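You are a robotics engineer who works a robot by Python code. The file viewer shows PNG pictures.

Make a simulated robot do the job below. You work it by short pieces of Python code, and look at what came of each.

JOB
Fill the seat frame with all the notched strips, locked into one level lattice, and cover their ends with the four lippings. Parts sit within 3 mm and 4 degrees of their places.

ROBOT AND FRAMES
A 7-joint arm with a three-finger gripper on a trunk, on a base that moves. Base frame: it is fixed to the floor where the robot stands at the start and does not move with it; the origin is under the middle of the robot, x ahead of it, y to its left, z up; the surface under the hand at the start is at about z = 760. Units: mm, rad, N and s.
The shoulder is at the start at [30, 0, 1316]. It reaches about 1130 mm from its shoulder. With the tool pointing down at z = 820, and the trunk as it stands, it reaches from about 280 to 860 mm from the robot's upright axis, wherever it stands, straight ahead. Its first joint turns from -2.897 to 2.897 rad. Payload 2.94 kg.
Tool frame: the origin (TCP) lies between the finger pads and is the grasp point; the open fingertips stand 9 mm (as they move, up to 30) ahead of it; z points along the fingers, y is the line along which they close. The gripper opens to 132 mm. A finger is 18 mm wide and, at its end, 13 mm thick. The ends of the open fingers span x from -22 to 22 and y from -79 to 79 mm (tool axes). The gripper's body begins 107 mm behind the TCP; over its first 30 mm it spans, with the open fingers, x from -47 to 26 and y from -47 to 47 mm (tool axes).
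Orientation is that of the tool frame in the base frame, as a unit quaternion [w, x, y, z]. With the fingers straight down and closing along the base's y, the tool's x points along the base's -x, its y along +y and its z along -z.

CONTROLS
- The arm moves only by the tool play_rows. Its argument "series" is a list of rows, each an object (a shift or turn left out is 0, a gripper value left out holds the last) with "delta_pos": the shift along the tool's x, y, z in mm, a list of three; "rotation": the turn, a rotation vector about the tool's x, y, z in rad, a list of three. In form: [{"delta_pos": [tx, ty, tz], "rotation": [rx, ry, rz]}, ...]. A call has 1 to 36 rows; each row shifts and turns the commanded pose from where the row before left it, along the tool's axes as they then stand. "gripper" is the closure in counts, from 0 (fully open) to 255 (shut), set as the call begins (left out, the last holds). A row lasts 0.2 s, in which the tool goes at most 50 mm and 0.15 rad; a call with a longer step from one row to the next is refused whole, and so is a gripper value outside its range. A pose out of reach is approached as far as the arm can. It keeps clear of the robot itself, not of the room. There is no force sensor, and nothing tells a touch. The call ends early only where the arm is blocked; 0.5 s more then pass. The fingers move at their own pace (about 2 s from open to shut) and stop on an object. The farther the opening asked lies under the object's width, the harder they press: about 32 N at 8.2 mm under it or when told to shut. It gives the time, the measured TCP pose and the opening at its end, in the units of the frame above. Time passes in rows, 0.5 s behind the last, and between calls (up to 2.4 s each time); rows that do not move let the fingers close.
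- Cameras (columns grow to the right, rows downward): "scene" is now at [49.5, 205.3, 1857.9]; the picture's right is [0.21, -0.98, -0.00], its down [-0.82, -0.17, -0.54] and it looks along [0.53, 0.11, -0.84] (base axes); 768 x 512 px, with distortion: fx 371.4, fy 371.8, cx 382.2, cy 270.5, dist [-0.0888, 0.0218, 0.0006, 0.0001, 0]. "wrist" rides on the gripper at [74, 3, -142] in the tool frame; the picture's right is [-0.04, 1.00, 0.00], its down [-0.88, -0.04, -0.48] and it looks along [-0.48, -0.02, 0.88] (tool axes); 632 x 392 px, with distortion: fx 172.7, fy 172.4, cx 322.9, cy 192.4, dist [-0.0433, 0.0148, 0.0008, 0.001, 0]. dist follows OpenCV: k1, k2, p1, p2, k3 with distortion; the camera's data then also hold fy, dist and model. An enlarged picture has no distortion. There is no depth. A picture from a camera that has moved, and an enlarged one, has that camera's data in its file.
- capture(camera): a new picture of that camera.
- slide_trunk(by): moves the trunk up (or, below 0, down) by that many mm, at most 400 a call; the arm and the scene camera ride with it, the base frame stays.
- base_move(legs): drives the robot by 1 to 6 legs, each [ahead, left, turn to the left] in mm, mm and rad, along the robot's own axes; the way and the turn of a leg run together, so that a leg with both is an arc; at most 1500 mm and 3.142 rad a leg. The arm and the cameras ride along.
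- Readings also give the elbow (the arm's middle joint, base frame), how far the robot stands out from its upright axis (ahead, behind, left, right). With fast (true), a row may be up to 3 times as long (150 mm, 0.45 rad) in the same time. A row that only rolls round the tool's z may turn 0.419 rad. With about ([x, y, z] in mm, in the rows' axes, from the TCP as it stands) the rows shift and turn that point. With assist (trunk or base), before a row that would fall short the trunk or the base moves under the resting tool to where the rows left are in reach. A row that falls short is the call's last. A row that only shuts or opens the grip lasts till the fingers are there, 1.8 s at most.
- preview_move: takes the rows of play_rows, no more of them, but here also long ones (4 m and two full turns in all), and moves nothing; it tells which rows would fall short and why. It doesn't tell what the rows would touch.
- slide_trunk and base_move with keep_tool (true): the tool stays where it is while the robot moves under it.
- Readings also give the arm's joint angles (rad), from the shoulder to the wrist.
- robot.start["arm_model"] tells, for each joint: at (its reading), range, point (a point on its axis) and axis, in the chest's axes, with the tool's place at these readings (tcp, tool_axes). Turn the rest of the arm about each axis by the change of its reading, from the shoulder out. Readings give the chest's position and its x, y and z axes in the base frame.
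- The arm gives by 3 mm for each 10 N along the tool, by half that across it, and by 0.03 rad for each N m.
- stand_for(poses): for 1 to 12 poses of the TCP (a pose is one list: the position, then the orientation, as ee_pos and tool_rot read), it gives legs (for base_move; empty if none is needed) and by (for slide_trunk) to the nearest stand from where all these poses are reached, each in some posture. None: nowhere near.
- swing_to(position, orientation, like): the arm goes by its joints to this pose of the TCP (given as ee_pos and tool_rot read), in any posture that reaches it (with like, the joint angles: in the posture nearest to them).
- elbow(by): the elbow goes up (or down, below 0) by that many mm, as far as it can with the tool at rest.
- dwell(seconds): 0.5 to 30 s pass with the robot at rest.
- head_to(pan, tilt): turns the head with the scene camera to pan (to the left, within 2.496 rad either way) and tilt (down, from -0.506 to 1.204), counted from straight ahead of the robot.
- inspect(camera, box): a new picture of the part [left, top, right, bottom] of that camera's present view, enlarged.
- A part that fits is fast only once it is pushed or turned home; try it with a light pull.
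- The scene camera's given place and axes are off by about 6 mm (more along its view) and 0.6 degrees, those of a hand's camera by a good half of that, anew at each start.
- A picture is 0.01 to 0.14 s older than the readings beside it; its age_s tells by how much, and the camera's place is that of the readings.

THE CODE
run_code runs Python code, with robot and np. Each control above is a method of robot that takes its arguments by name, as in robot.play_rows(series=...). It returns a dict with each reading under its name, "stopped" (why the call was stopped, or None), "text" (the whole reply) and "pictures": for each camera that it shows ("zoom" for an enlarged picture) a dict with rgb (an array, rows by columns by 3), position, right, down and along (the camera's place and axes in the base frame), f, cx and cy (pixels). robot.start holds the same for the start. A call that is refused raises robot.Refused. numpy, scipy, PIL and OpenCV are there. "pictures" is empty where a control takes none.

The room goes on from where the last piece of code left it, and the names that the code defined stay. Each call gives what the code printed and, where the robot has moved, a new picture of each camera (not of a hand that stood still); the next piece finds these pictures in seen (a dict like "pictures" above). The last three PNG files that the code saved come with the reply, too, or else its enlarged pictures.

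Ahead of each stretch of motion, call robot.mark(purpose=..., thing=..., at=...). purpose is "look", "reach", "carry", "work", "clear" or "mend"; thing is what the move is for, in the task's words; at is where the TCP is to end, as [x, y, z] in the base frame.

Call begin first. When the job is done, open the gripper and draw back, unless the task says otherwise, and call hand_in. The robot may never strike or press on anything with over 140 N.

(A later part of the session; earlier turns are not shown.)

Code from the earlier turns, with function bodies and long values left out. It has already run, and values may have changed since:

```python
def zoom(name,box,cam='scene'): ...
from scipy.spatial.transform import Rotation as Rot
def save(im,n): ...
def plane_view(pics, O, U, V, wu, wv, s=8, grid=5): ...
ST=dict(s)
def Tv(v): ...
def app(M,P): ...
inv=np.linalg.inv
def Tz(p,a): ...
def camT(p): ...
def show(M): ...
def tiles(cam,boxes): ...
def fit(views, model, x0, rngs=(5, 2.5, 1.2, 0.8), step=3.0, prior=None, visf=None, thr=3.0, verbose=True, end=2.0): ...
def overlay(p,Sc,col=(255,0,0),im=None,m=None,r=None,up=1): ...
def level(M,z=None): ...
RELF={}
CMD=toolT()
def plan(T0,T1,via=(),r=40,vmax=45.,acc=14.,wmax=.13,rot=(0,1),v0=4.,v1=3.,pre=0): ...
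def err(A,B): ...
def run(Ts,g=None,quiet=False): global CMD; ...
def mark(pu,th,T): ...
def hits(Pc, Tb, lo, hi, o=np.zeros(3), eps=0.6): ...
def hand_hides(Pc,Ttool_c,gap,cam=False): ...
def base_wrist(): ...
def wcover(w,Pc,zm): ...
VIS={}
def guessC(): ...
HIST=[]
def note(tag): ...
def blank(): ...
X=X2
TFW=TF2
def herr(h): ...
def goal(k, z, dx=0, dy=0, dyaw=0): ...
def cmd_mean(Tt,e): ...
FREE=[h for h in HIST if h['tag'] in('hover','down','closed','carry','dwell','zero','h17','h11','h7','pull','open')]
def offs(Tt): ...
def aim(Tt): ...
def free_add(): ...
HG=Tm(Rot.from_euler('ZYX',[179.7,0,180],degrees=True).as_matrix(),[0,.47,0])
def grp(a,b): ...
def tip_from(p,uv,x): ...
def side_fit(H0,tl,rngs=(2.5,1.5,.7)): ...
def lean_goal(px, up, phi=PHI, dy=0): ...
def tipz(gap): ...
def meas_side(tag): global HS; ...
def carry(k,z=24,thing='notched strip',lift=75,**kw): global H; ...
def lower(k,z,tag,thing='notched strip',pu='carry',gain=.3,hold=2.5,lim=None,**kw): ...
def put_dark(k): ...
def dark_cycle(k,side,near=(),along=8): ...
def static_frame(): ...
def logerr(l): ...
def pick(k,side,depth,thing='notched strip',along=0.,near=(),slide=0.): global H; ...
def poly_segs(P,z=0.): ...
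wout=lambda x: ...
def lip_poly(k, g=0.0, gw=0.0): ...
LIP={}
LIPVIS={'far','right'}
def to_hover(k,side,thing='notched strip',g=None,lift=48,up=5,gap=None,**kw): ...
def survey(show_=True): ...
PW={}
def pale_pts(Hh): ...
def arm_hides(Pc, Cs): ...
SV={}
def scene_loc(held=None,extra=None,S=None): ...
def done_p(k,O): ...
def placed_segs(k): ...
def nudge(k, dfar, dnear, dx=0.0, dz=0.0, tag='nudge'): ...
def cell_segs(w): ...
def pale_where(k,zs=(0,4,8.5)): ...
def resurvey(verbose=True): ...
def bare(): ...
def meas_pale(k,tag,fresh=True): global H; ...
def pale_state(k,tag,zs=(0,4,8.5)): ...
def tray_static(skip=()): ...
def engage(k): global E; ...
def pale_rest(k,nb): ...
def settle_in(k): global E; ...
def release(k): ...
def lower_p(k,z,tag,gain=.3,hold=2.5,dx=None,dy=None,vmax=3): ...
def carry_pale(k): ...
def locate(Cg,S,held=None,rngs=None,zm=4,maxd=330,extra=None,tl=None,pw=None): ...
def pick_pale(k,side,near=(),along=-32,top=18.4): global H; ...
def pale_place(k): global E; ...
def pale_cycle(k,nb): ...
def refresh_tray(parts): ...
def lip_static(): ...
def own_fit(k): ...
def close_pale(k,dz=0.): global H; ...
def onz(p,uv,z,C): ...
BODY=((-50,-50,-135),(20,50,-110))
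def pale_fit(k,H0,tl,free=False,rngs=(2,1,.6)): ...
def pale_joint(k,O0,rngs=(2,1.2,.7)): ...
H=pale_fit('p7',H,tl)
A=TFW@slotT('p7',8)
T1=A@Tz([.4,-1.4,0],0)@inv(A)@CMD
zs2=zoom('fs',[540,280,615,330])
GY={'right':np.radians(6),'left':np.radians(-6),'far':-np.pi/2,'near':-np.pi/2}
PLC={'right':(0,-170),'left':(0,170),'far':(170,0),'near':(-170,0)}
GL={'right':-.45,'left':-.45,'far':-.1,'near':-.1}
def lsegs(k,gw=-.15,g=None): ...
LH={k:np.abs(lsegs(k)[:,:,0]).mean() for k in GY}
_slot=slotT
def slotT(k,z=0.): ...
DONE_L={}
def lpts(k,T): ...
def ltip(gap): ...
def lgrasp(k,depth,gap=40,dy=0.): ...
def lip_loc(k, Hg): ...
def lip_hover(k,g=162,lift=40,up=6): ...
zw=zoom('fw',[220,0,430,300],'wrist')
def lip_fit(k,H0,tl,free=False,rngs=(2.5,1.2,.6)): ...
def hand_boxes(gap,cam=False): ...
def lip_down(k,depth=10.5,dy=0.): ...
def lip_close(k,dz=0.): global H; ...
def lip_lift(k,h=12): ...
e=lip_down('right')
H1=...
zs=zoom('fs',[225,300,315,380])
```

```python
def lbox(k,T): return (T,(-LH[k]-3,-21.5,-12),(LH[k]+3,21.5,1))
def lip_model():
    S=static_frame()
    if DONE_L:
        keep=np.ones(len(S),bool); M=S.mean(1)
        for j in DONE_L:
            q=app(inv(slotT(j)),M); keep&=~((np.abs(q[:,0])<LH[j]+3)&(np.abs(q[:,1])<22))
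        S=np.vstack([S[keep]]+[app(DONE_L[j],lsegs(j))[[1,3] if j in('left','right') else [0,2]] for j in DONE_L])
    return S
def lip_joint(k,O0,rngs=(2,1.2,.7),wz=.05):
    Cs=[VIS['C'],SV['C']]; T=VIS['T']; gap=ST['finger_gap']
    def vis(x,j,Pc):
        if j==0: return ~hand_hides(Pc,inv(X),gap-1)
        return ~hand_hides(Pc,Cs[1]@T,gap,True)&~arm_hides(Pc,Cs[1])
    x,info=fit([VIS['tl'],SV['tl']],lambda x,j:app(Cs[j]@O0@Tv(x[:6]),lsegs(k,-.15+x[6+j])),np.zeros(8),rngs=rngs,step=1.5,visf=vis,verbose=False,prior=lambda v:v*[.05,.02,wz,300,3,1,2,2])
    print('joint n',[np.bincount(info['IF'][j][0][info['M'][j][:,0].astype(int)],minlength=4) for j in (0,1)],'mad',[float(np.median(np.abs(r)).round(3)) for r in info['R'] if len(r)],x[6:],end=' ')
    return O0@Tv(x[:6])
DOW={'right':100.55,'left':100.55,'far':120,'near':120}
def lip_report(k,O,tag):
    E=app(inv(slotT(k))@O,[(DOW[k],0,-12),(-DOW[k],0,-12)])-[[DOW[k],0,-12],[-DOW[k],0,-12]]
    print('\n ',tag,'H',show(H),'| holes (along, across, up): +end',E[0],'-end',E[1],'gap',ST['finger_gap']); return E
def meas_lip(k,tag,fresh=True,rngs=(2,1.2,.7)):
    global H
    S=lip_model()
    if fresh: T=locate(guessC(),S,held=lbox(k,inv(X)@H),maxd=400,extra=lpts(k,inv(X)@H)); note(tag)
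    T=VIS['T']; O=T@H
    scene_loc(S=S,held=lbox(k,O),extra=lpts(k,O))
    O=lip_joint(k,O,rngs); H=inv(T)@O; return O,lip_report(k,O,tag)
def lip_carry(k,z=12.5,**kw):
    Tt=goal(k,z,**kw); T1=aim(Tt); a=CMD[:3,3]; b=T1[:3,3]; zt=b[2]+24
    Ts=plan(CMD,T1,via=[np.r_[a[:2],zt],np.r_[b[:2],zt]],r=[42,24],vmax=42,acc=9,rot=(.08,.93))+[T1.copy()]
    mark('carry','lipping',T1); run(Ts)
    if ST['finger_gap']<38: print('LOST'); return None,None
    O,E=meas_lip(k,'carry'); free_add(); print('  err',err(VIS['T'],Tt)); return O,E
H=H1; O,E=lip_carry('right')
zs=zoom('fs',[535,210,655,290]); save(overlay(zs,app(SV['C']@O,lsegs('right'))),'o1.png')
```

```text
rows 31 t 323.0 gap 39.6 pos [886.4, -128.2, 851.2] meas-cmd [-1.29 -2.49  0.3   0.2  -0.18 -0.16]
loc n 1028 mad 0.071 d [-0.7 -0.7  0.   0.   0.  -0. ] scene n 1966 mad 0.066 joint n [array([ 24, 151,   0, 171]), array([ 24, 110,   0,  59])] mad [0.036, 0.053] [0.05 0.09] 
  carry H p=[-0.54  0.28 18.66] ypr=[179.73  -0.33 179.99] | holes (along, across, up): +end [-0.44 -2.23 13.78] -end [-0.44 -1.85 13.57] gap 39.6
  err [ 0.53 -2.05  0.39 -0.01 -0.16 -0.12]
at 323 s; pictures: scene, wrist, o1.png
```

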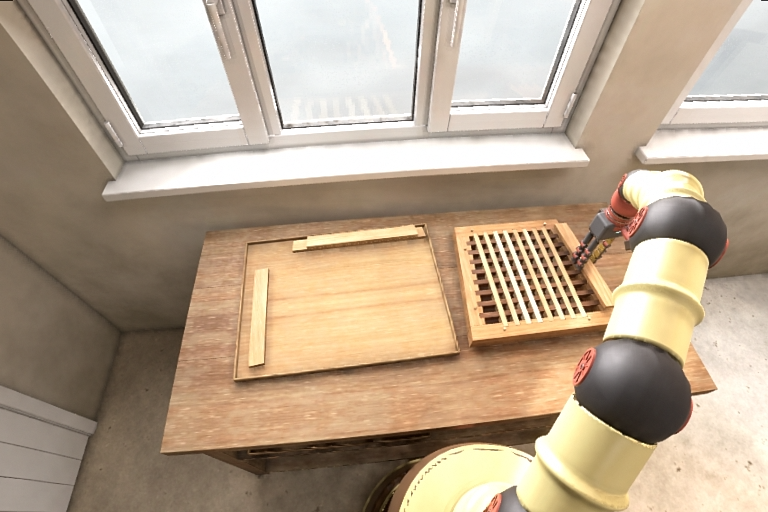

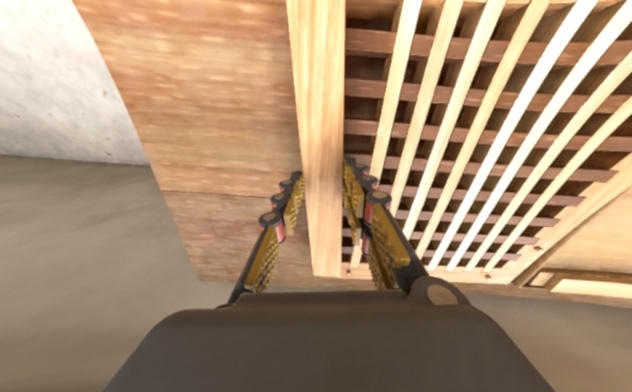

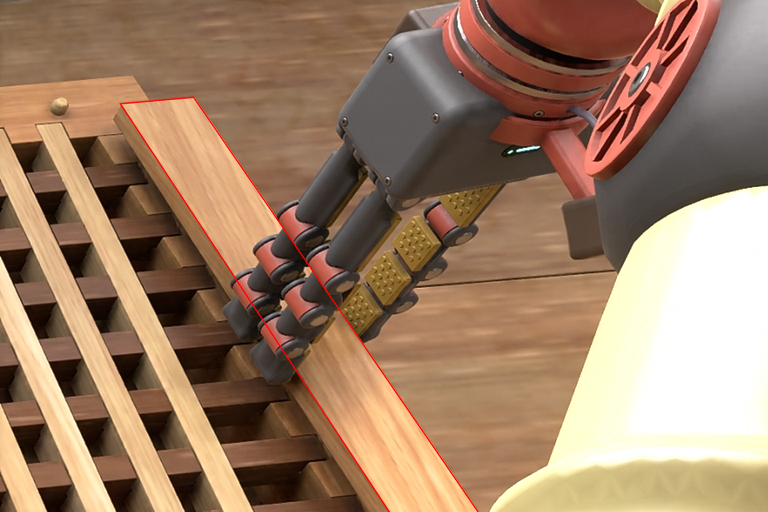

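```python
def lip_lower(k,z,tag,gain=.3,hold=2.5,pu='carry',**kw):
    Tt=goal(k,z,**kw); e=offs(Tt); e=e+gain*np.array([1,1,1,1,1,.2])*(herr(FREE[-1])-e); T1=cmd_mean(Tt,e); dz=CMD[2,3]-T1[2,3]
    mark(pu,'lipping',T1); run(plan(CMD,T1,via=[T1[:3,3]+[0,0,max(dz-hold,.5)]],r=1,acc=2.5,vmax=3,v0=1.5,v1=1.2),quiet=True)
    O,E=meas_lip(k,tag); print('  err',err(VIS['T'],Tt)); return O,E
O,E=lip_lower('right',8.8,'h9',gain=.3); free_add()
if np.abs(E[:,:2]).max()<1.6: O,E=lip_lower('right',3.,'h3',gain=.3,hold=4)
zs=zoom('fs',[535,210,655,290]); save(zs['rgb'],'o1.png')
```

```text
loc n 1018 mad 0.063 d [-0.2 -1.   0.5 -0.1  0.1 -0. ] scene n 1951 mad 0.07 joint n [array([ 24, 151,   0, 171]), array([ 24, 112,   0,  61])] mad [0.044, 0.057] [0.11 0.1 ] 
  h9 H p=[-0.83  0.27 19.09] ypr=[179.74  -0.31 179.98] | holes (along, across, up): +end [-0.43  0.07  9.34] -end [-0.43  0.43  9.14] gap 39.6
  err [-0.77  0.19  0.87 -0.03 -0.04 -0.1 ]
loc n 1005 mad 0.063 d [ 0.  -1.   0.3 -0.1  0.   0. ] scene n 1944 mad 0.068 joint n [array([ 24, 152,   0, 171]), array([ 24, 112,   0,  60])] mad [0.046, 0.054] [0.09 0.09] 
  h3 H p=[-0.88  0.27 18.97] ypr=[179.74  -0.33 179.98] | holes (along, across, up): +end [ 0.83 -0.76  4.35] -end [ 0.83 -0.46  4.23] gap 39.6
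  err [ 0.81 -0.52  1.16 -0.   -0.05 -0.09]
at 325 s; pictures: scene, wrist, o1.png
```

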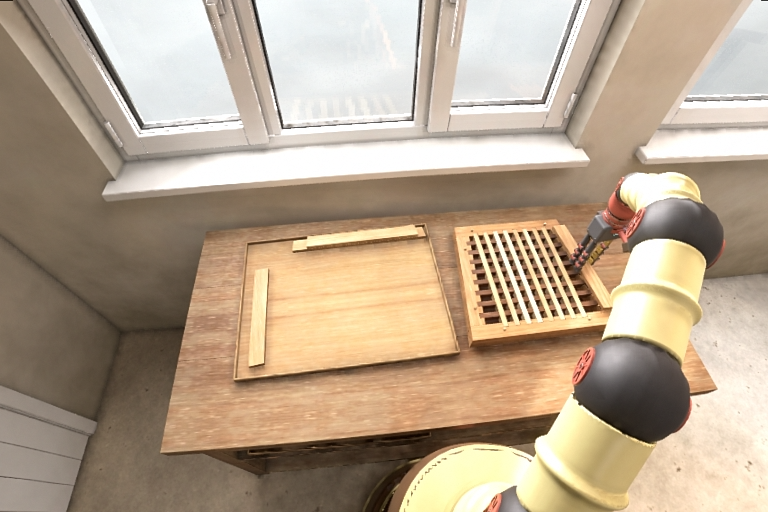

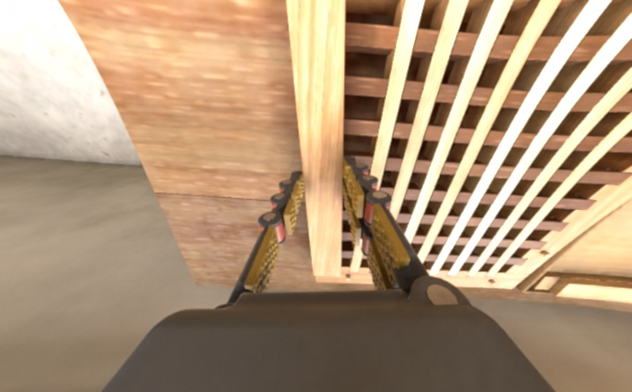

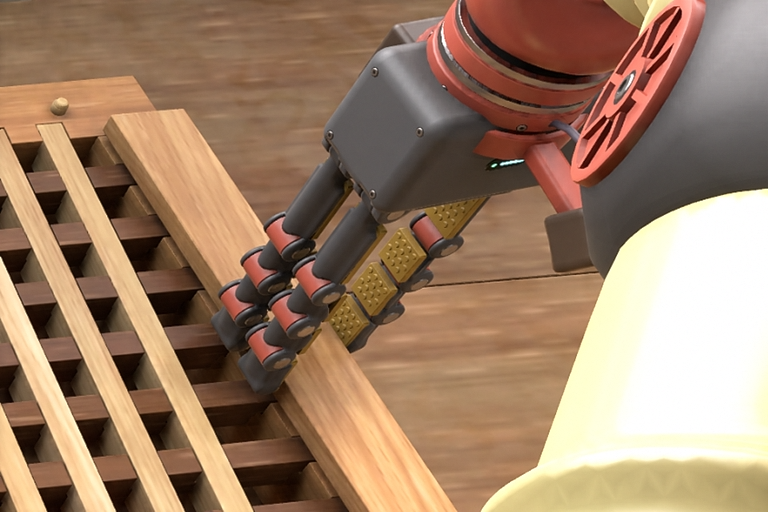

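```python
O,E=lip_lower('right',-4.,'home',gain=.3,hold=5,pu='work',dx=-.3,dy=.2)
zs=zoom('fs',[535,210,655,290]); save(zs['rgb'],'o1.png')
```

```text
loc n 981 mad 0.063 d [0.8 0.5 0.2 0.1 0.  0. ] scene n 1923 mad 0.067 joint n [array([ 24, 152,   0, 171]), array([ 24, 111,   0,  60])] mad [0.038, 0.051] [0.07 0.08] 
  home H p=[-0.76  0.27 18.8 ] ypr=[179.73  -0.41 179.98] | holes (along, across, up): +end [ 0.74 -0.35 -0.26] -end [ 0.74 -0.    0.35] gap 39.6
  err [ 1.23 -0.28  3.87 -0.02  0.09 -0.1 ]
at 325 s; pictures: scene, wrist, o1.png
```

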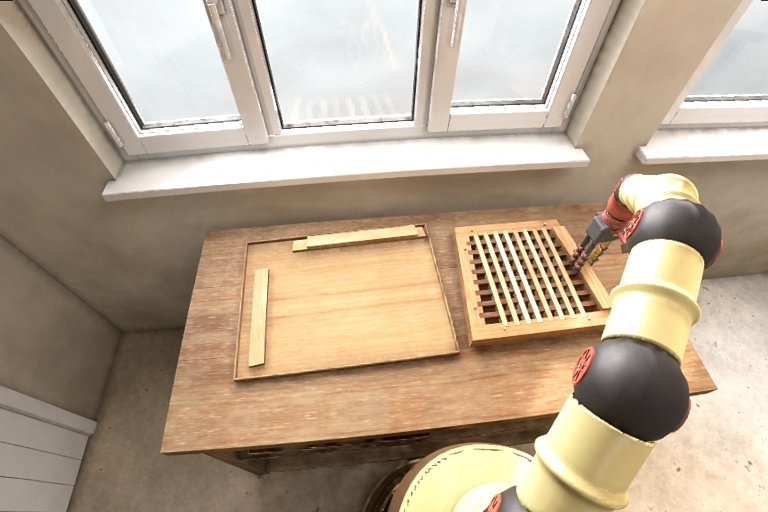

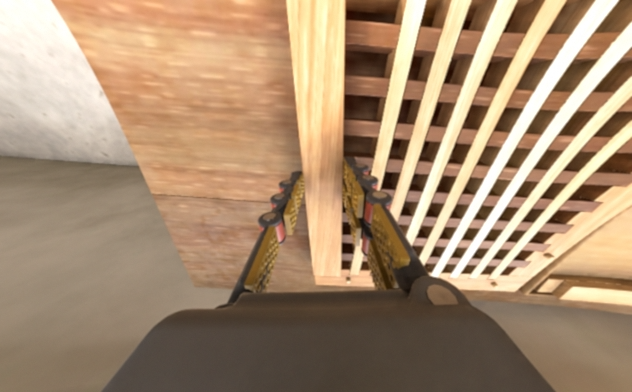

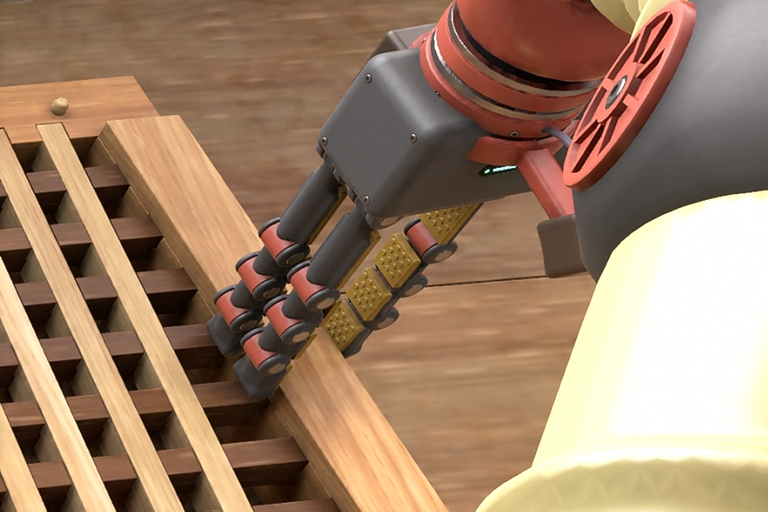

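```python
Tt=goal('right',1.8,dx=-.5,dy=.1); T1=aim(Tt); mark('work','lipping',T1); run(plan(CMD,T1,acc=3,vmax=3,v0=2,v1=1)+[T1.copy()])
O,E=meas_lip('right','pull'); print('  err',err(VIS['T'],Tt)); blank()
```

```text
rows 4 t 326.4 gap 39.6 pos [886.9, -125.6, 839.4] meas-cmd [-0.73 -0.6   0.29  0.11  0.13 -0.46]
loc n 993 mad 0.063 d [-0.9 -0.9 -0.6 -0.  -0.   0.1] scene n 1970 mad 0.072 joint n [array([ 24, 152,   0, 171]), array([ 24, 111,   0,  60])] mad [0.042, 0.063] [0.04 0.09] 
  pull H p=[-0.63  0.27 18.54] ypr=[179.74  -0.44 179.98] | holes (along, across, up): +end [-0.32 -0.12  1.92] -end [-0.32  0.32  2.2 ] gap 39.6
  err [ 0.34 -0.01 -0.   -0.01  0.05 -0.11]
at 326 s; pictures: scene, wrist, o1.png
```

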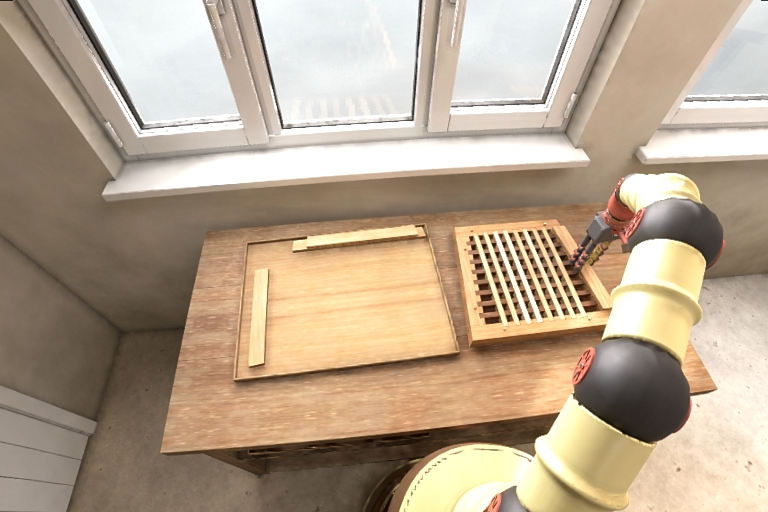

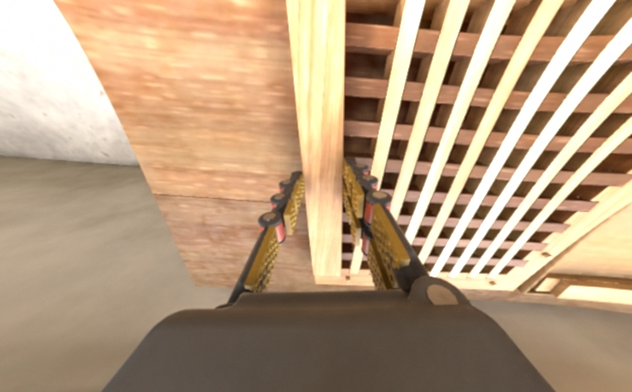

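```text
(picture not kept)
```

```python
def lip_release(k,g=162):
    global H
    O=VIS['T']@H
    mark('clear','lipping',CMD); run([CMD.copy()],g=g)
    S=lip_model(); O0=level(O,12.)
    T=locate(guessC(),S,held=lbox(k,guessC()@O0),maxd=400,extra=lpts(k,guessC()@O0)); note('open')
    scene_loc(S=S,held=lbox(k,O0),extra=lpts(k,O0)); O=lip_joint(k,O0); H=inv(T)@O; E=lip_report(k,O,'lies')
    DONE_L[k]=level(O,12.); return E
T1=CMD@Tz([0,0,4.5],0); mark('work','lipping',T1); run(plan(CMD,T1,acc=3,vmax=3,v0=2,v1=1))
E=lip_release('right')
# the lower side lipping, from the head camera
RELF['left']=RELF['right']@Tz([0,0,-12],0); k='left'
scene_loc(S=np.vstack([bare()[:0],lip_model(),app(RELF['far'],lsegs('far'))]),extra=lpts(k,RELF[k]))
def scene_part(k,rngs=(4,2.5,1.2,.7)):
    C=SV['C']; T0=RELF[k]
    x,info=fit([SV['tl']],lambda x,_:app(C@T0@Tz([x[0],x[1],0],x[2]),lsegs(k,-.15+x[3],GL[k]+x[4])),np.zeros(5),rngs=rngs,step=1.5,visf=lambda x,_,Pc:~hand_hides(Pc,C@VIS['T'],ST['finger_gap'],True)&~arm_hides(Pc,C))
    RELF[k]=T0@Tz([x[0],x[1],0],x[2]); print(k,x,show(RELF[k]))
scene_part('left'); zs=zoom('fs',[205,260,325,375]); save(overlay(zs,app(SV['C']@RELF['left'],lsegs('left'))),'o1.png')
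```

```text
rows 2 t 326.9 gap 39.6 pos [886.8, -126.5, 838.2] meas-cmd [-0.87 -1.5   3.59  0.11  0.13 -0.46]
rows 1 t 327.9 gap 48.2 pos [886.6, -125.7, 835.7] meas-cmd [-1.07 -0.7   1.09  0.22  0.14 -0.46]
loc n 956 mad 0.063 d [-0.2 -0.6  0.  -0.   0.   0.1] scene n 1921 mad 0.069 joint n [array([ 24, 189,   0, 187]), array([ 24, 110,   0,  66])] mad [0.044, 0.057] [0.07 0.09] 
  lies H p=[-0.79  0.2  16.83] ypr=[179.74  -0.4  179.91] | holes (along, across, up): +end [ 0.23 -0.28 -0.24] -end [0.23 0.02 0.34] gap 48.2
scene n 2252 mad 0.062 fit n [420] mad [0.04]
left [-2.14  0.55  0.   -0.05 -5.23] p=[-38.52 766.24 -28.  ] ypr=[1.01 0.   0.  ]
at 328 s; pictures: scene, wrist, o1.png
```

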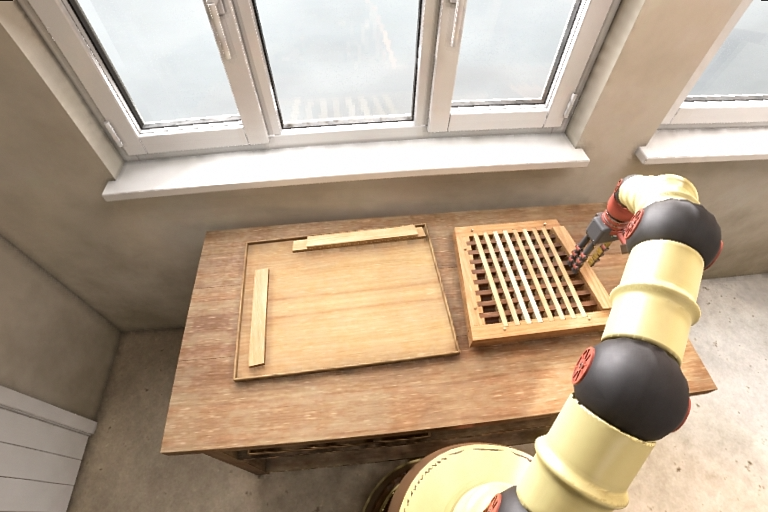

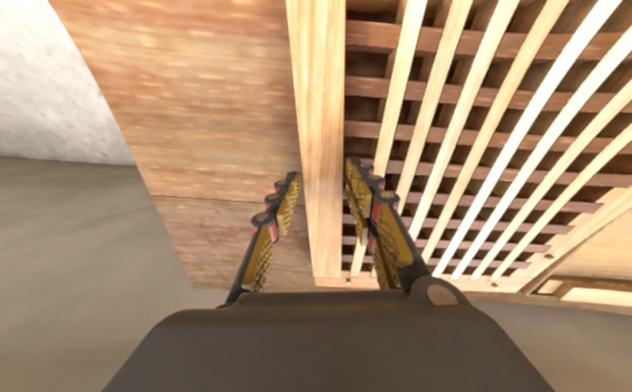

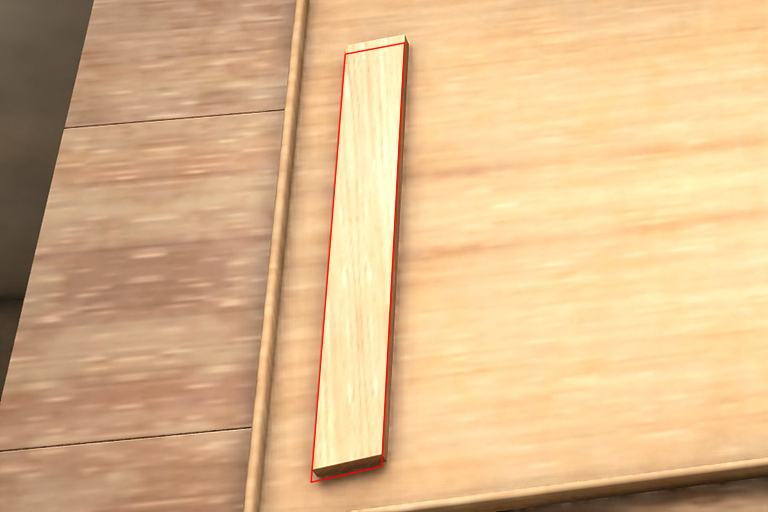

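```python
RELF['left']=RELF['left']@Tz([10.5,0,0],0); scene_part('left',rngs=(3,2,1.2,.7))
im=overlay(zs,app(SV['C']@RELF['left'],lsegs('left')))
LIPVIS.add('left'); lip_hover('left',g=None,lift=36)
e=lip_down('left',depth=10.8)
if abs(e[2])<2.5 and abs(e[1])<3:
    lip_close('left',e[2] if e[2]>1 else 0.); H1,tl=lip_lift('left')
save(im,'o1.png')
```

```text
fit n [444] mad [0.032]
left [-3.   -0.   -0.   -0.05 -0.04] p=[-31.02 766.37 -28.  ] ypr=[1.01 0.   0.  ]
rows 28 t 334.3 gap 48.2 pos [692.3, 789.8, 815.0] meas-cmd [-1.28 -0.72  0.88 -0.12 -0.3  -0.13]
loc n 206 mad 0.034 d [-0.4  0.2  0.3 -0.  -0.   0. ] hover err [-2.81 -0.61  0.69 -0.18 -0.21  0.03] [-0.855, 0.791, 0.433, 1.04, -0.009, 0.871, 0.672]
loc n 199 mad 0.035 d [ 0.5 -0.4  1.1 -0.  -0.   0. ] down err [ 0.36 -1.01  0.04 -0.23 -0.18  0.02] [694.2, 790.6, 796.1]
rows 4 t 337.2 gap 39.8 pos [695.3, 790.2, 797.9] meas-cmd [ 0.09 -0.93  1.18 -0.22 -0.33 -0.11]
lip n [ 24 174   0 150] mad 0.032 gw -0.11 p=[-1.04  0.21 18.35] ypr=[ 179.73   -0.18 -180.  ]
rows 3 t 338.1 gap 39.8 pos [694.8, 789.9, 809.3] meas-cmd [-0.42 -1.25  0.58 -0.22 -0.33 -0.11]
lip n [ 24 173   0 150] mad 0.03 gw -0.11 p=[-1.65  0.21 18.37] ypr=[ 179.74   -0.33 -180.  ]
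at 338 s; pictures: scene, wrist, o1.png
```

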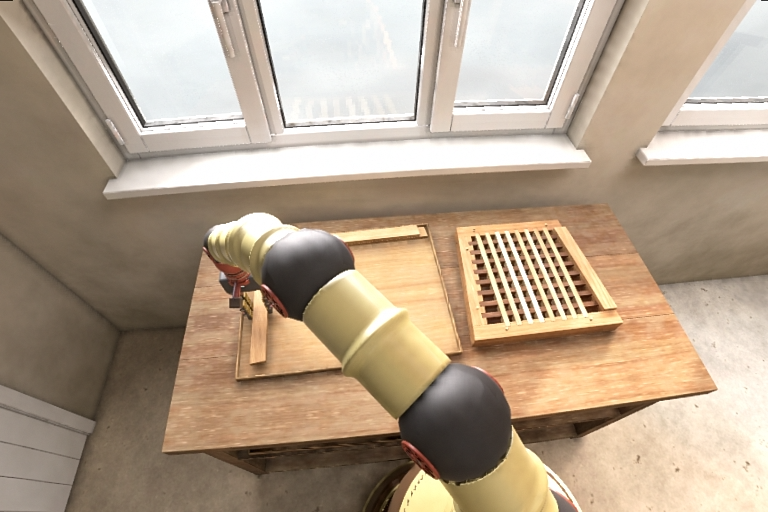

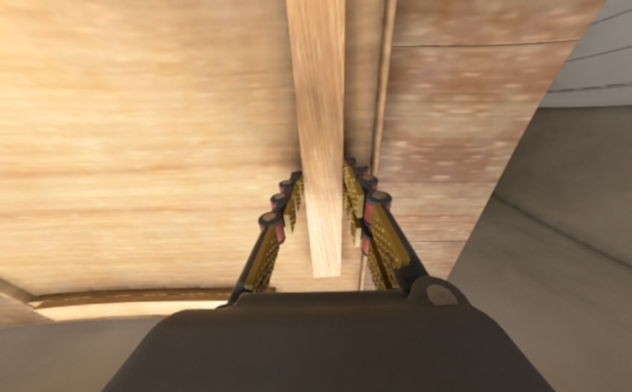

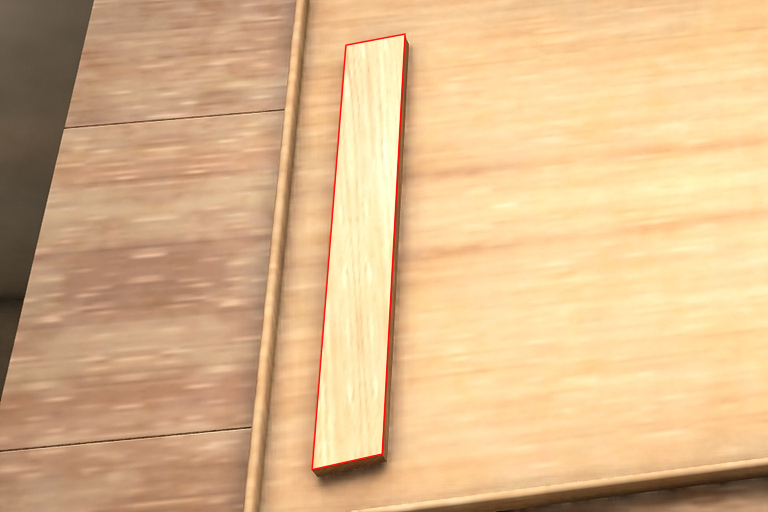

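```python
def lip_place(k,**kw):
    O,E=lip_carry(k,**kw)
    if O is None or np.abs(E[:,:2]).max()>4: return 'carry'
    O,E=lip_lower(k,8.8,'h9',gain=.25); free_add()
    if np.abs(E[:,:2]).max()>1.8: return 'off'
    O,E=lip_lower(k,2.5,'h3',gain=.3,hold=4)
    if E[:,2].max()>5.3: return 'caught'
    # centre by what was seen and push home
    d=-.7*(O@Tz([0,0,0],0))[:3,3]+.7*slotT(k)[:3,3]; d[2]=-(E[:,2].mean()+3.2); T1=CMD.copy(); T1[:3,3]+=TFW[:3,:3]@d
    mark('work','lipping',T1); run(plan(CMD,T1,via=[T1[:3,3]+[0,0,-d[2]-1.2]],r=1,acc=2.5,vmax=3,v0=1.5,v1=1.2),quiet=True)
    O,E=meas_lip(k,'home')
    if np.abs(E[:,2]).max()>1.2: return 'proud'
    lip_release(k); return True
H=H1; print(lip_place('left'))
zs=zoom('fs',[440,215,560,350]); save(zs['rgb'],'o1.png')
```

```text
rows 23 t 342.9 gap 39.8 pos [826.8, 206.2, 850.5] meas-cmd [-1.38 -2.26  1.3   0.12  0.05 -0.09]
loc n 1200 mad 0.102 d [ 0.3  0.4  0.5 -0.   0.1  0. ] scene n 413 mad 0.081 joint n [array([ 22, 173,   0, 149]), array([  4, 109,  24,  98])] mad [0.051, 0.046] [0.17 0.09] 
  carry H p=[-0.36  0.24 18.34] ypr=[ 179.74   -0.02 -180.  ] | holes (along, across, up): +end [-0.58 -2.13 13.4 ] -end [-0.58 -2.42 12.68] gap 39.8
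  err [ 0.45 -2.45  0.53  0.16  0.09  0.08]
loc n 1210 mad 0.102 d [ 0.2 -0.5  0.7 -0.1 -0.1  0.1] scene n 400 mad 0.06 joint n [array([ 19, 173,   0, 149]), array([  3, 108,  24,  98])] mad [0.039, 0.033] [0.13 0.06] 
  h9 H p=[-0.16  0.25 17.9 ] ypr=[ 179.74   -0.12 -180.  ] | holes (along, across, up): +end [ 0.32 -1.27  8.8 ] -end [ 0.32 -1.5   8.03] gap 39.8
  err [ 0.22 -1.5  -0.82  0.1  -0.33  0.06]
loc n 1206 mad 0.099 d [-0.6  0.1  0.9 -0.1  0.   0. ] scene n 329 mad 0.042 joint n [array([ 23, 173,   0, 148]), array([  3, 109,  24,  99])] mad [0.037, 0.03] [0.08 0.03] 
  h3 H p=[ 0.23  0.26 17.55] ypr=[179.73  -0.15 180.  ] | holes (along, across, up): +end [-0.17 -0.61  2.78] -end [-0.17 -0.55  2.25] gap 39.8
  err [ 0.06 -0.69 -0.34  0.15 -0.2  -0.02]
loc n 1174 mad 0.099 d [-0.5  0.5 -0.3  0.  -0.   0. ] scene n 310 mad 0.042 joint n [array([ 24, 173,   0, 148]), array([  3, 109,  24,  99])] mad [0.033, 0.031] [0.06 0.03] 
  home H p=[ 0.23  0.26 17.42] ypr=[179.74  -0.26 179.99] | holes (along, across, up): +end [-0.02 -0.02 -0.32] -end [-0.02 -0.18 -0.05] gap 39.8
rows 1 t 346.8 gap 48.0 pos [828.9, 207.7, 832.1] meas-cmd [-0.37 -2.67 -1.16 -0.09 -0.16  0.07]
loc n 1185 mad 0.103 d [ 0.  -0.1 -0.3 -0.1  0.1 -0. ] scene n 300 mad 0.067 joint n [array([ 24, 187,   0, 184]), array([  1, 122,  24, 105])] mad [0.043, 0.046] [0.04 0.03] 
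  lies H p=[ 1.38  0.82 13.13] ypr=[ 179.79   -0.15 -179.83] | holes (along, across, up): +end [ 0.03 -0.04 -0.25] -end [ 0.03 -0.27 -0.02] gap 48.0
True
at 347 s; pictures: scene, wrist, o1.png
```

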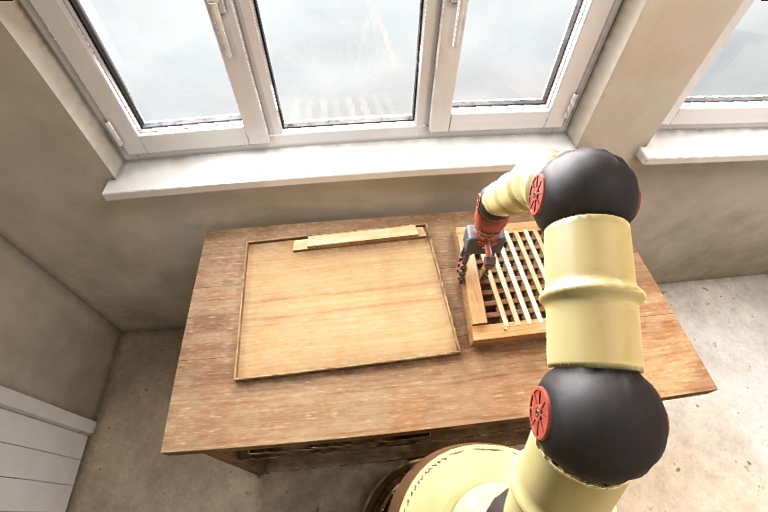

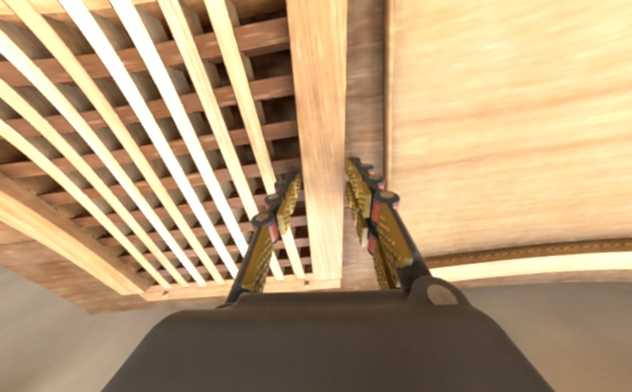

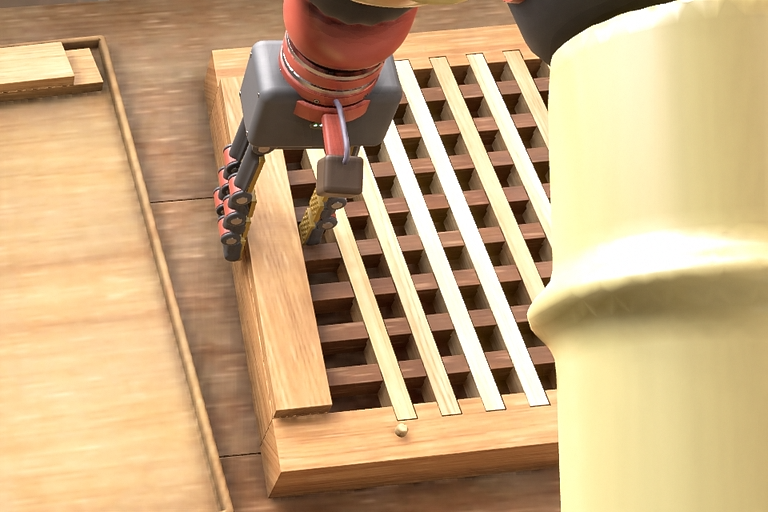

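```python
scene_loc(S=np.vstack([lip_model(),app(RELF['far'],lsegs('far'))]),extra=np.vstack([lpts('near',RELF['near']),lpts('near',RELF['near']@Tz([0,25,0],0))]))
scene_part('far',rngs=(2,1.2,.7)); SVb=dict(SV)
lip_hover('far',g=None,lift=45,up=7)
zw=zoom('fw',[290,0,420,110],'wrist'); zw2=zoom('fw2',[250,110,420,230],'wrist')
Wf=camT(zw)@VIS['C']@RELF['far']
i1=plane_view([zw],app(Wf,[-75,28,-10]),Wf[:3,1],-Wf[:3,0],50,30,15)
Ws=camT(SVb['tl'][0])@SVb['C']@RELF['near']
i2=plane_view(SVb['tl'],app(Ws,[-225,28,0]),Ws[:3,0],Ws[:3,1],50,30,15)
save(np.vstack([i1,i2]),'o1.png'); save(zw2['rgb'],'o2.png'); print(app(inv(RELF['far']),inv(VIS['C'])[:3,3]),app(inv(RELF['near']),inv(SVb['C'])[:3,3]))
```

```text
scene n 653 mad 0.074 fit n [502] mad [0.025]
far [-0.08  0.02  0.   -0.15 -0.1 ] p=[203.33 459.88 -16.  ] ypr=[-88.45   0.     0.  ]
rows 18 t 350.8 gap 48.0 pos [979.6, 526.9, 828.3] meas-cmd [ 1.79 -0.74  1.24 -0.06  0.06 -0.11]
loc n 215 mad 0.029 d [ 0.7  1.5 -0.3  0.  -0.   0.1] hover err [ 0.56 -1.35  0.31  0.35 -0.08  0.12] [-0.36, 1.089, 0.234, 0.7, 0.007, 1.112, 1.726]
[-70.75   3.06 179.11] [ -37.94 -756.19  896.21]
at 351 s; pictures: scene, wrist, o1.png, o2.png
```

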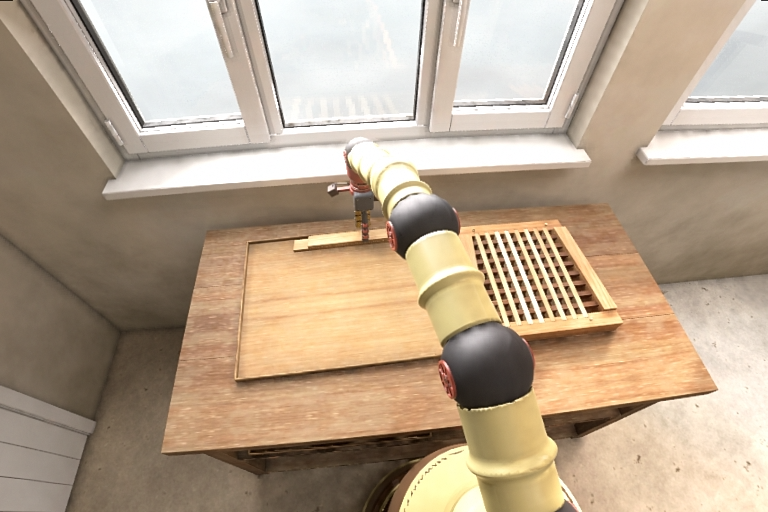

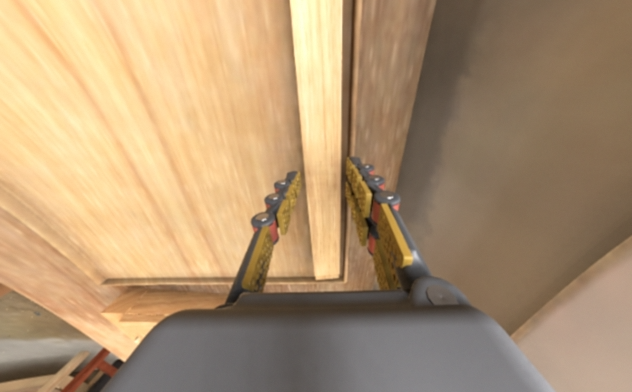

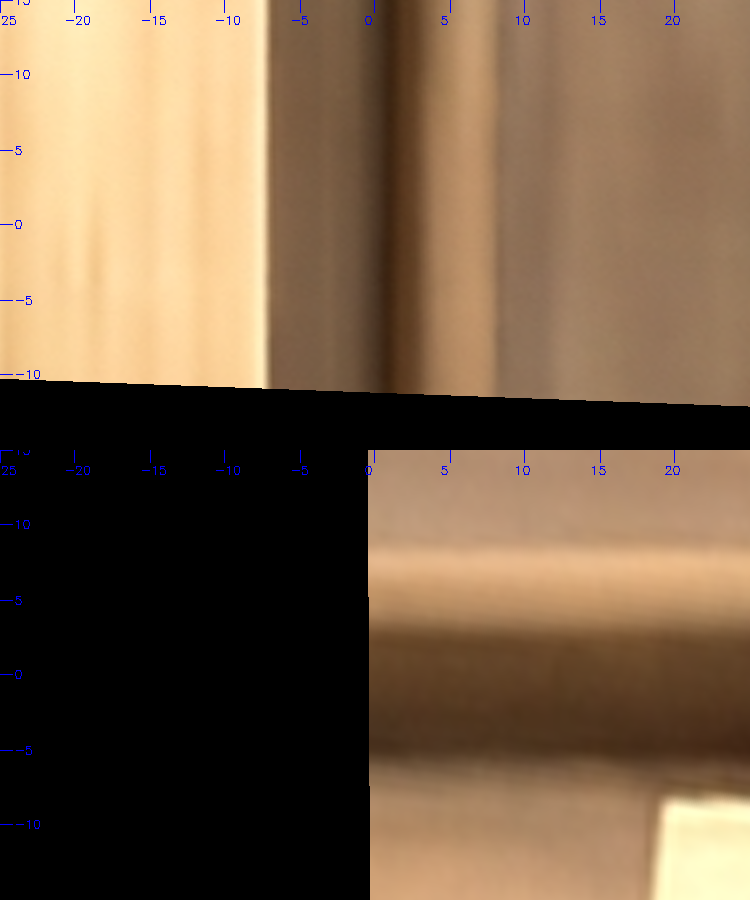

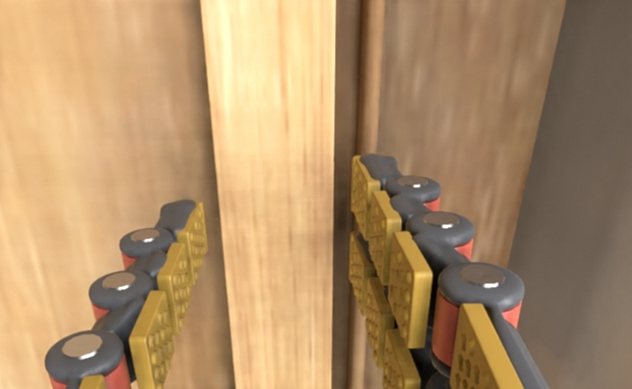

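```python
e=lip_down('far',depth=10.4)
if abs(e[2])<2.5 and abs(e[0])<3:
    lip_close('far',e[2] if abs(e[2])>1 else 0.); H1,tl=lip_lift('far')
zs=zoom('fs',[285,200,375,260]); save(zs['rgb'],'o1.png')
```

```text
loc n 214 mad 0.028 d [ 0.6  1.3 -0.1  0.  -0.   0.1] down err [-1.14 -0.92 -0.87  0.37 -0.06  0.13] [977.4, 526.6, 809.4]
rows 4 t 354.4 gap 39.9 pos [977.7, 527.0, 809.3] meas-cmd [ 0.51 -1.52  0.07 -0.08 -0.14 -0.02]
lip n [161  20 186   0] mad 0.05 gw -0.23 p=[ 3.43  0.32 17.86] ypr=[179.77   0.37 180.  ]
rows 3 t 355.4 gap 39.9 pos [976.6, 527.7, 822.1] meas-cmd [-0.6  -0.81  0.87 -0.26  0.01 -0.02]
lip n [162  24 187   0] mad 0.023 gw -0.23 p=[ 1.78  0.34 17.71] ypr=[179.77   0.   179.99]
at 355 s; pictures: scene, wrist, o1.png
```

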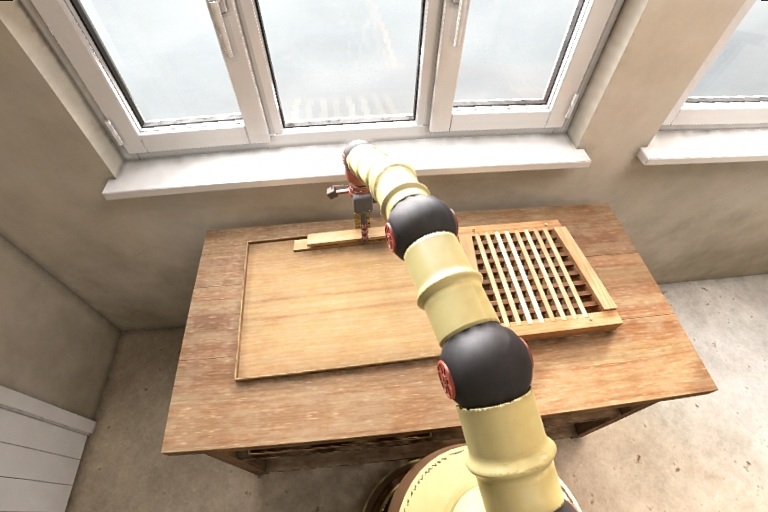

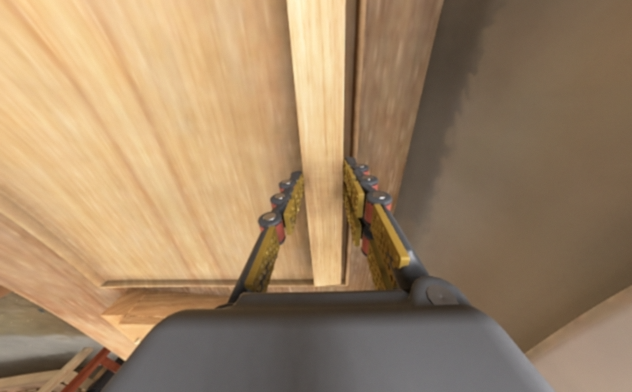

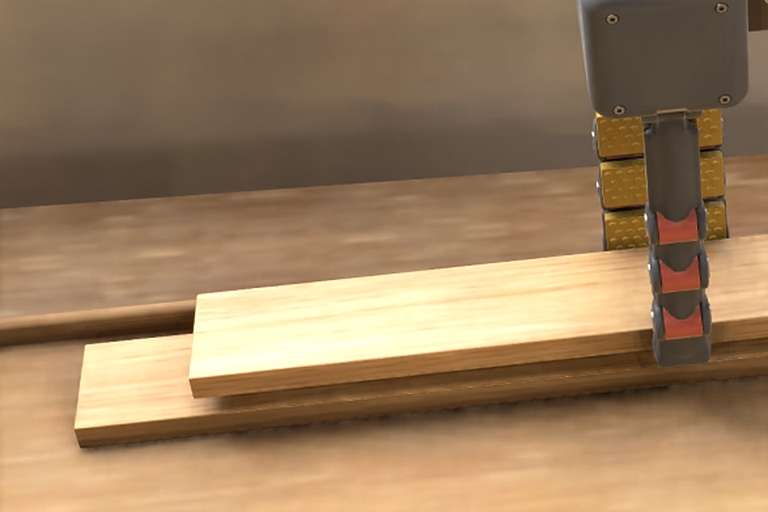

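```python
def end_place(k,sg):
    O,E=lip_carry(k,z=16.5,dx=sg*1.2,dy=.8)
    if O is None or np.abs(E[:,:2]).max()>5: return 'carry'
    O,E=lip_lower(k,8.6,'h9',gain=.3,dx=sg*.9,hold=4.5)
    if E[:,2].max()>11.0 or np.abs(E[:,:2]).max()>2.1: return 'off'
    free_add(); return end_finish(k,sg)
def end_finish(k,sg):
    O,E=lip_lower(k,2.5,'h3',gain=.3,hold=4,dx=sg*.3)
    if E[:,2].max()>5.3: return 'caught'
    d=-.7*O[:3,3]+.7*slotT(k)[:3,3]; d[2]=-(E[:,2].mean()+3.2); T1=CMD.copy(); T1[:3,3]+=TFW[:3,:3]@d
    mark('work','lipping',T1); run(plan(CMD,T1,via=[T1[:3,3]+[0,0,-d[2]-1.2]],r=1,acc=2.5,vmax=3,v0=1.5,v1=1.2),quiet=True)
    O,E=meas_lip(k,'home')
    if np.abs(E[:,2]).max()>1.2: return 'proud'
    lip_release(k); return True
H=H1; print(end_place('far',+1))
zs=zoom('fs',[445,195,580,285]); save(zs['rgb'],'o1.png')
```

```text
rows 20 t 360.4 gap 0.0 pos [1028.8, 68.6, 851.5] meas-cmd [ 0.81 -2.01  0.2   0.02  0.06  0.01]
LOST
carry
at 360 s; pictures: scene, wrist, o1.png
```

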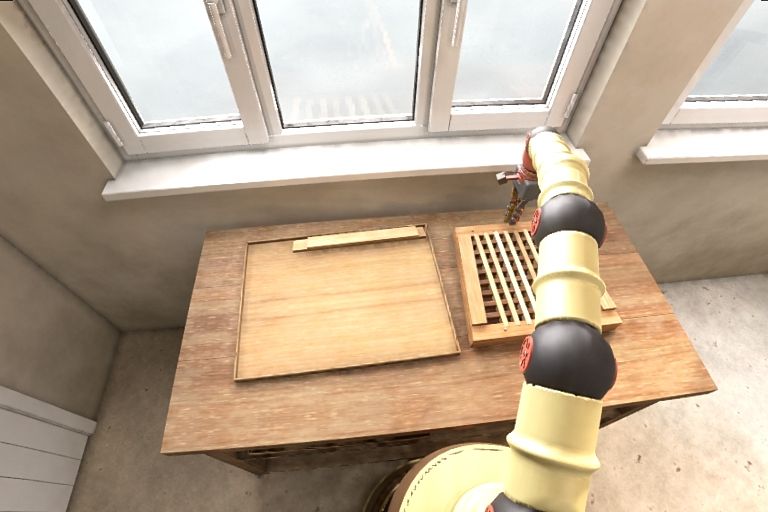

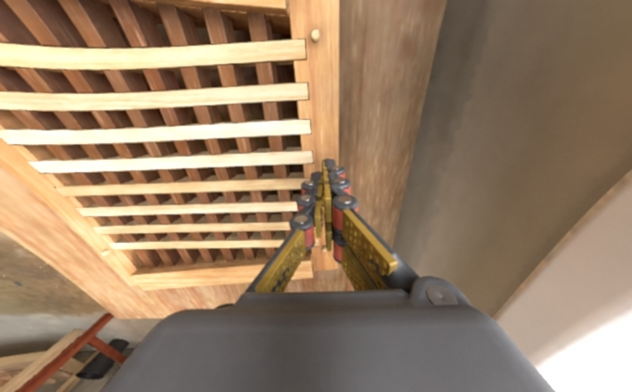

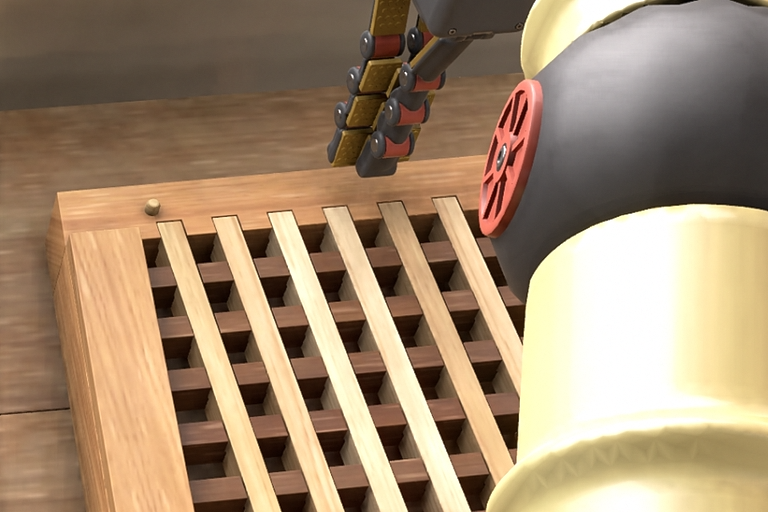

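```python
T=locate(guessC(),lip_model(),maxd=400); note('lost'); free_add(); print(herr(HIST[-1]))
scene_loc(S=lip_model(),extra=np.vstack([lpts('near',RELF['near']),lpts('near',RELF['near']@Tz([0,25,0],0)),lpts('near',RELF['near']@Tz([0,-25,0],0))]))
zs=zoom('fs',[285,215,360,265]); zs2=zoom('fs2',[360,205,435,255])
S=np.vstack([app(SV['C']@RELF[k],lsegs(k)) for k in('far','near')])
save(np.vstack([overlay(zs,S),overlay(zs2,S)]),'o1.png')
```

```text
loc n 1400 mad 0.113 d [ 0.3  0.6 -0.4  0.   0.   0.1] [ 0.48  0.16  0.43  0.23 -0.09  0.08]
scene n 852 mad 0.078
at 360 s; pictures: o1.png
```

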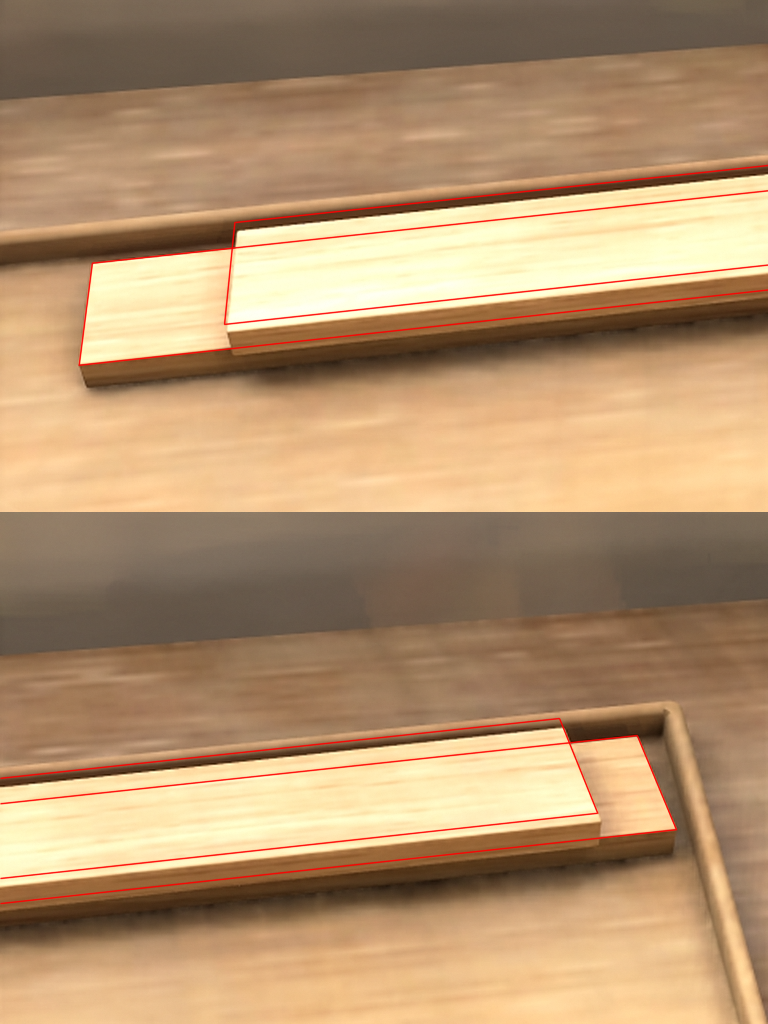

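```python
RELF['far']=RELF['far']@Tz([.7,-3.5,0],0); scene_part('far',rngs=(2,1.2,.7)); LIPVIS.add('far')
def lip_hover(k,g=162,lift=40,up=6,pu='reach',dy=0.):
    Tt=lgrasp(k,-up,48,dy=dy); T1=aim(Tt); a=CMD[:3,3]; b=T1[:3,3]; zt=max(a[2]+lift,b[2]+20)
    L=np.linalg.norm((a-b)[:2])+(zt-a[2])+(zt-b[2])-22
    Ts=plan(CMD,T1,via=[np.r_[a[:2],zt],np.r_[b[:2],zt]],r=[24,30],rot=(25/L,1-12/L),wmax=.145)+[T1.copy()]
    mark(pu,'lipping',T1); run(Ts,g=g)
    T=lip_loc(k,None); note('hover'); free_add(); print('hover err',err(T,Tt),ST['joint angles'])
def lip_lift(k,h=50):
    T1=CMD@Tz([0,0,-h],0); mark('carry','lipping',aim(goal(k,14))); run(plan(CMD,T1,acc=3,vmax=9,v0=1.5,v1=4))
    if ST['finger_gap']<38: print('LOST'); return None,None
    w=base_wrist(); tl=tiles('wrist',wcover(w,lpts(k,inv(X)@H),4)); H1=lip_fit(k,H,tl,free=True,rngs=(3,2,1,.6)); print(show(H1)); return H1,tl
lip_hover('far',g=162,lift=16,up=7,pu='mend')
e=lip_down('far',depth=10.6)
if abs(e[2])<2.5 and abs(e[0])<3:
    lip_close('far',e[2] if e[2]>.8 else 0.); H1,tl=lip_lift('far',h=54)
zs=zoom('fs',[285,190,375,250]); save(zs['rgb'],'o1.png')
```

```text
fit n [502] mad [0.024]
far [-0.18  0.22 -0.   -0.15 -0.1 ] p=[200.06 459.27 -16.  ] ypr=[-88.52   0.     0.  ]
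rows 17 t 364.8 gap 48.4 pos [972.2, 526.0, 825.7] meas-cmd [-1.89 -1.08 -1.32  0.02 -0.09 -0.04]
loc n 217 mad 0.045 d [ 0.4  1.1  0.9  0.  -0.   0. ] hover err [-3.05 -0.29 -0.67  0.2  -0.3   0.06] [-0.363, 1.058, 0.248, 0.744, 0.002, 1.08, 1.735]
loc n 213 mad 0.031 d [ 0.8  1.9  0.   0.  -0.  -0. ] down err [-0.48 -0.38 -0.38  0.02 -0.05  0.05] [974.8, 526.7, 809.5]
rows 4 t 367.8 gap 39.6 pos [973.9, 526.0, 808.4] meas-cmd [-2.17 -1.52 -1.26 -0.01  0.04  0.08]
lip n [160  22 187   0] mad 0.025 gw -0.23 p=[ 1.34  0.29 18.13] ypr=[179.75   0.02 180.  ]
rows 8 t 369.9 gap 39.6 pos [974.5, 525.7, 862.2] meas-cmd [-1.75 -1.91 -1.46 -0.1   0.12  0.08]
lip n [161  24 187   0] mad 0.027 gw -0.23 p=[ 1.85  0.36 17.82] ypr=[179.76   0.07 180.  ]
at 370 s; pictures: scene, wrist, o1.png
```

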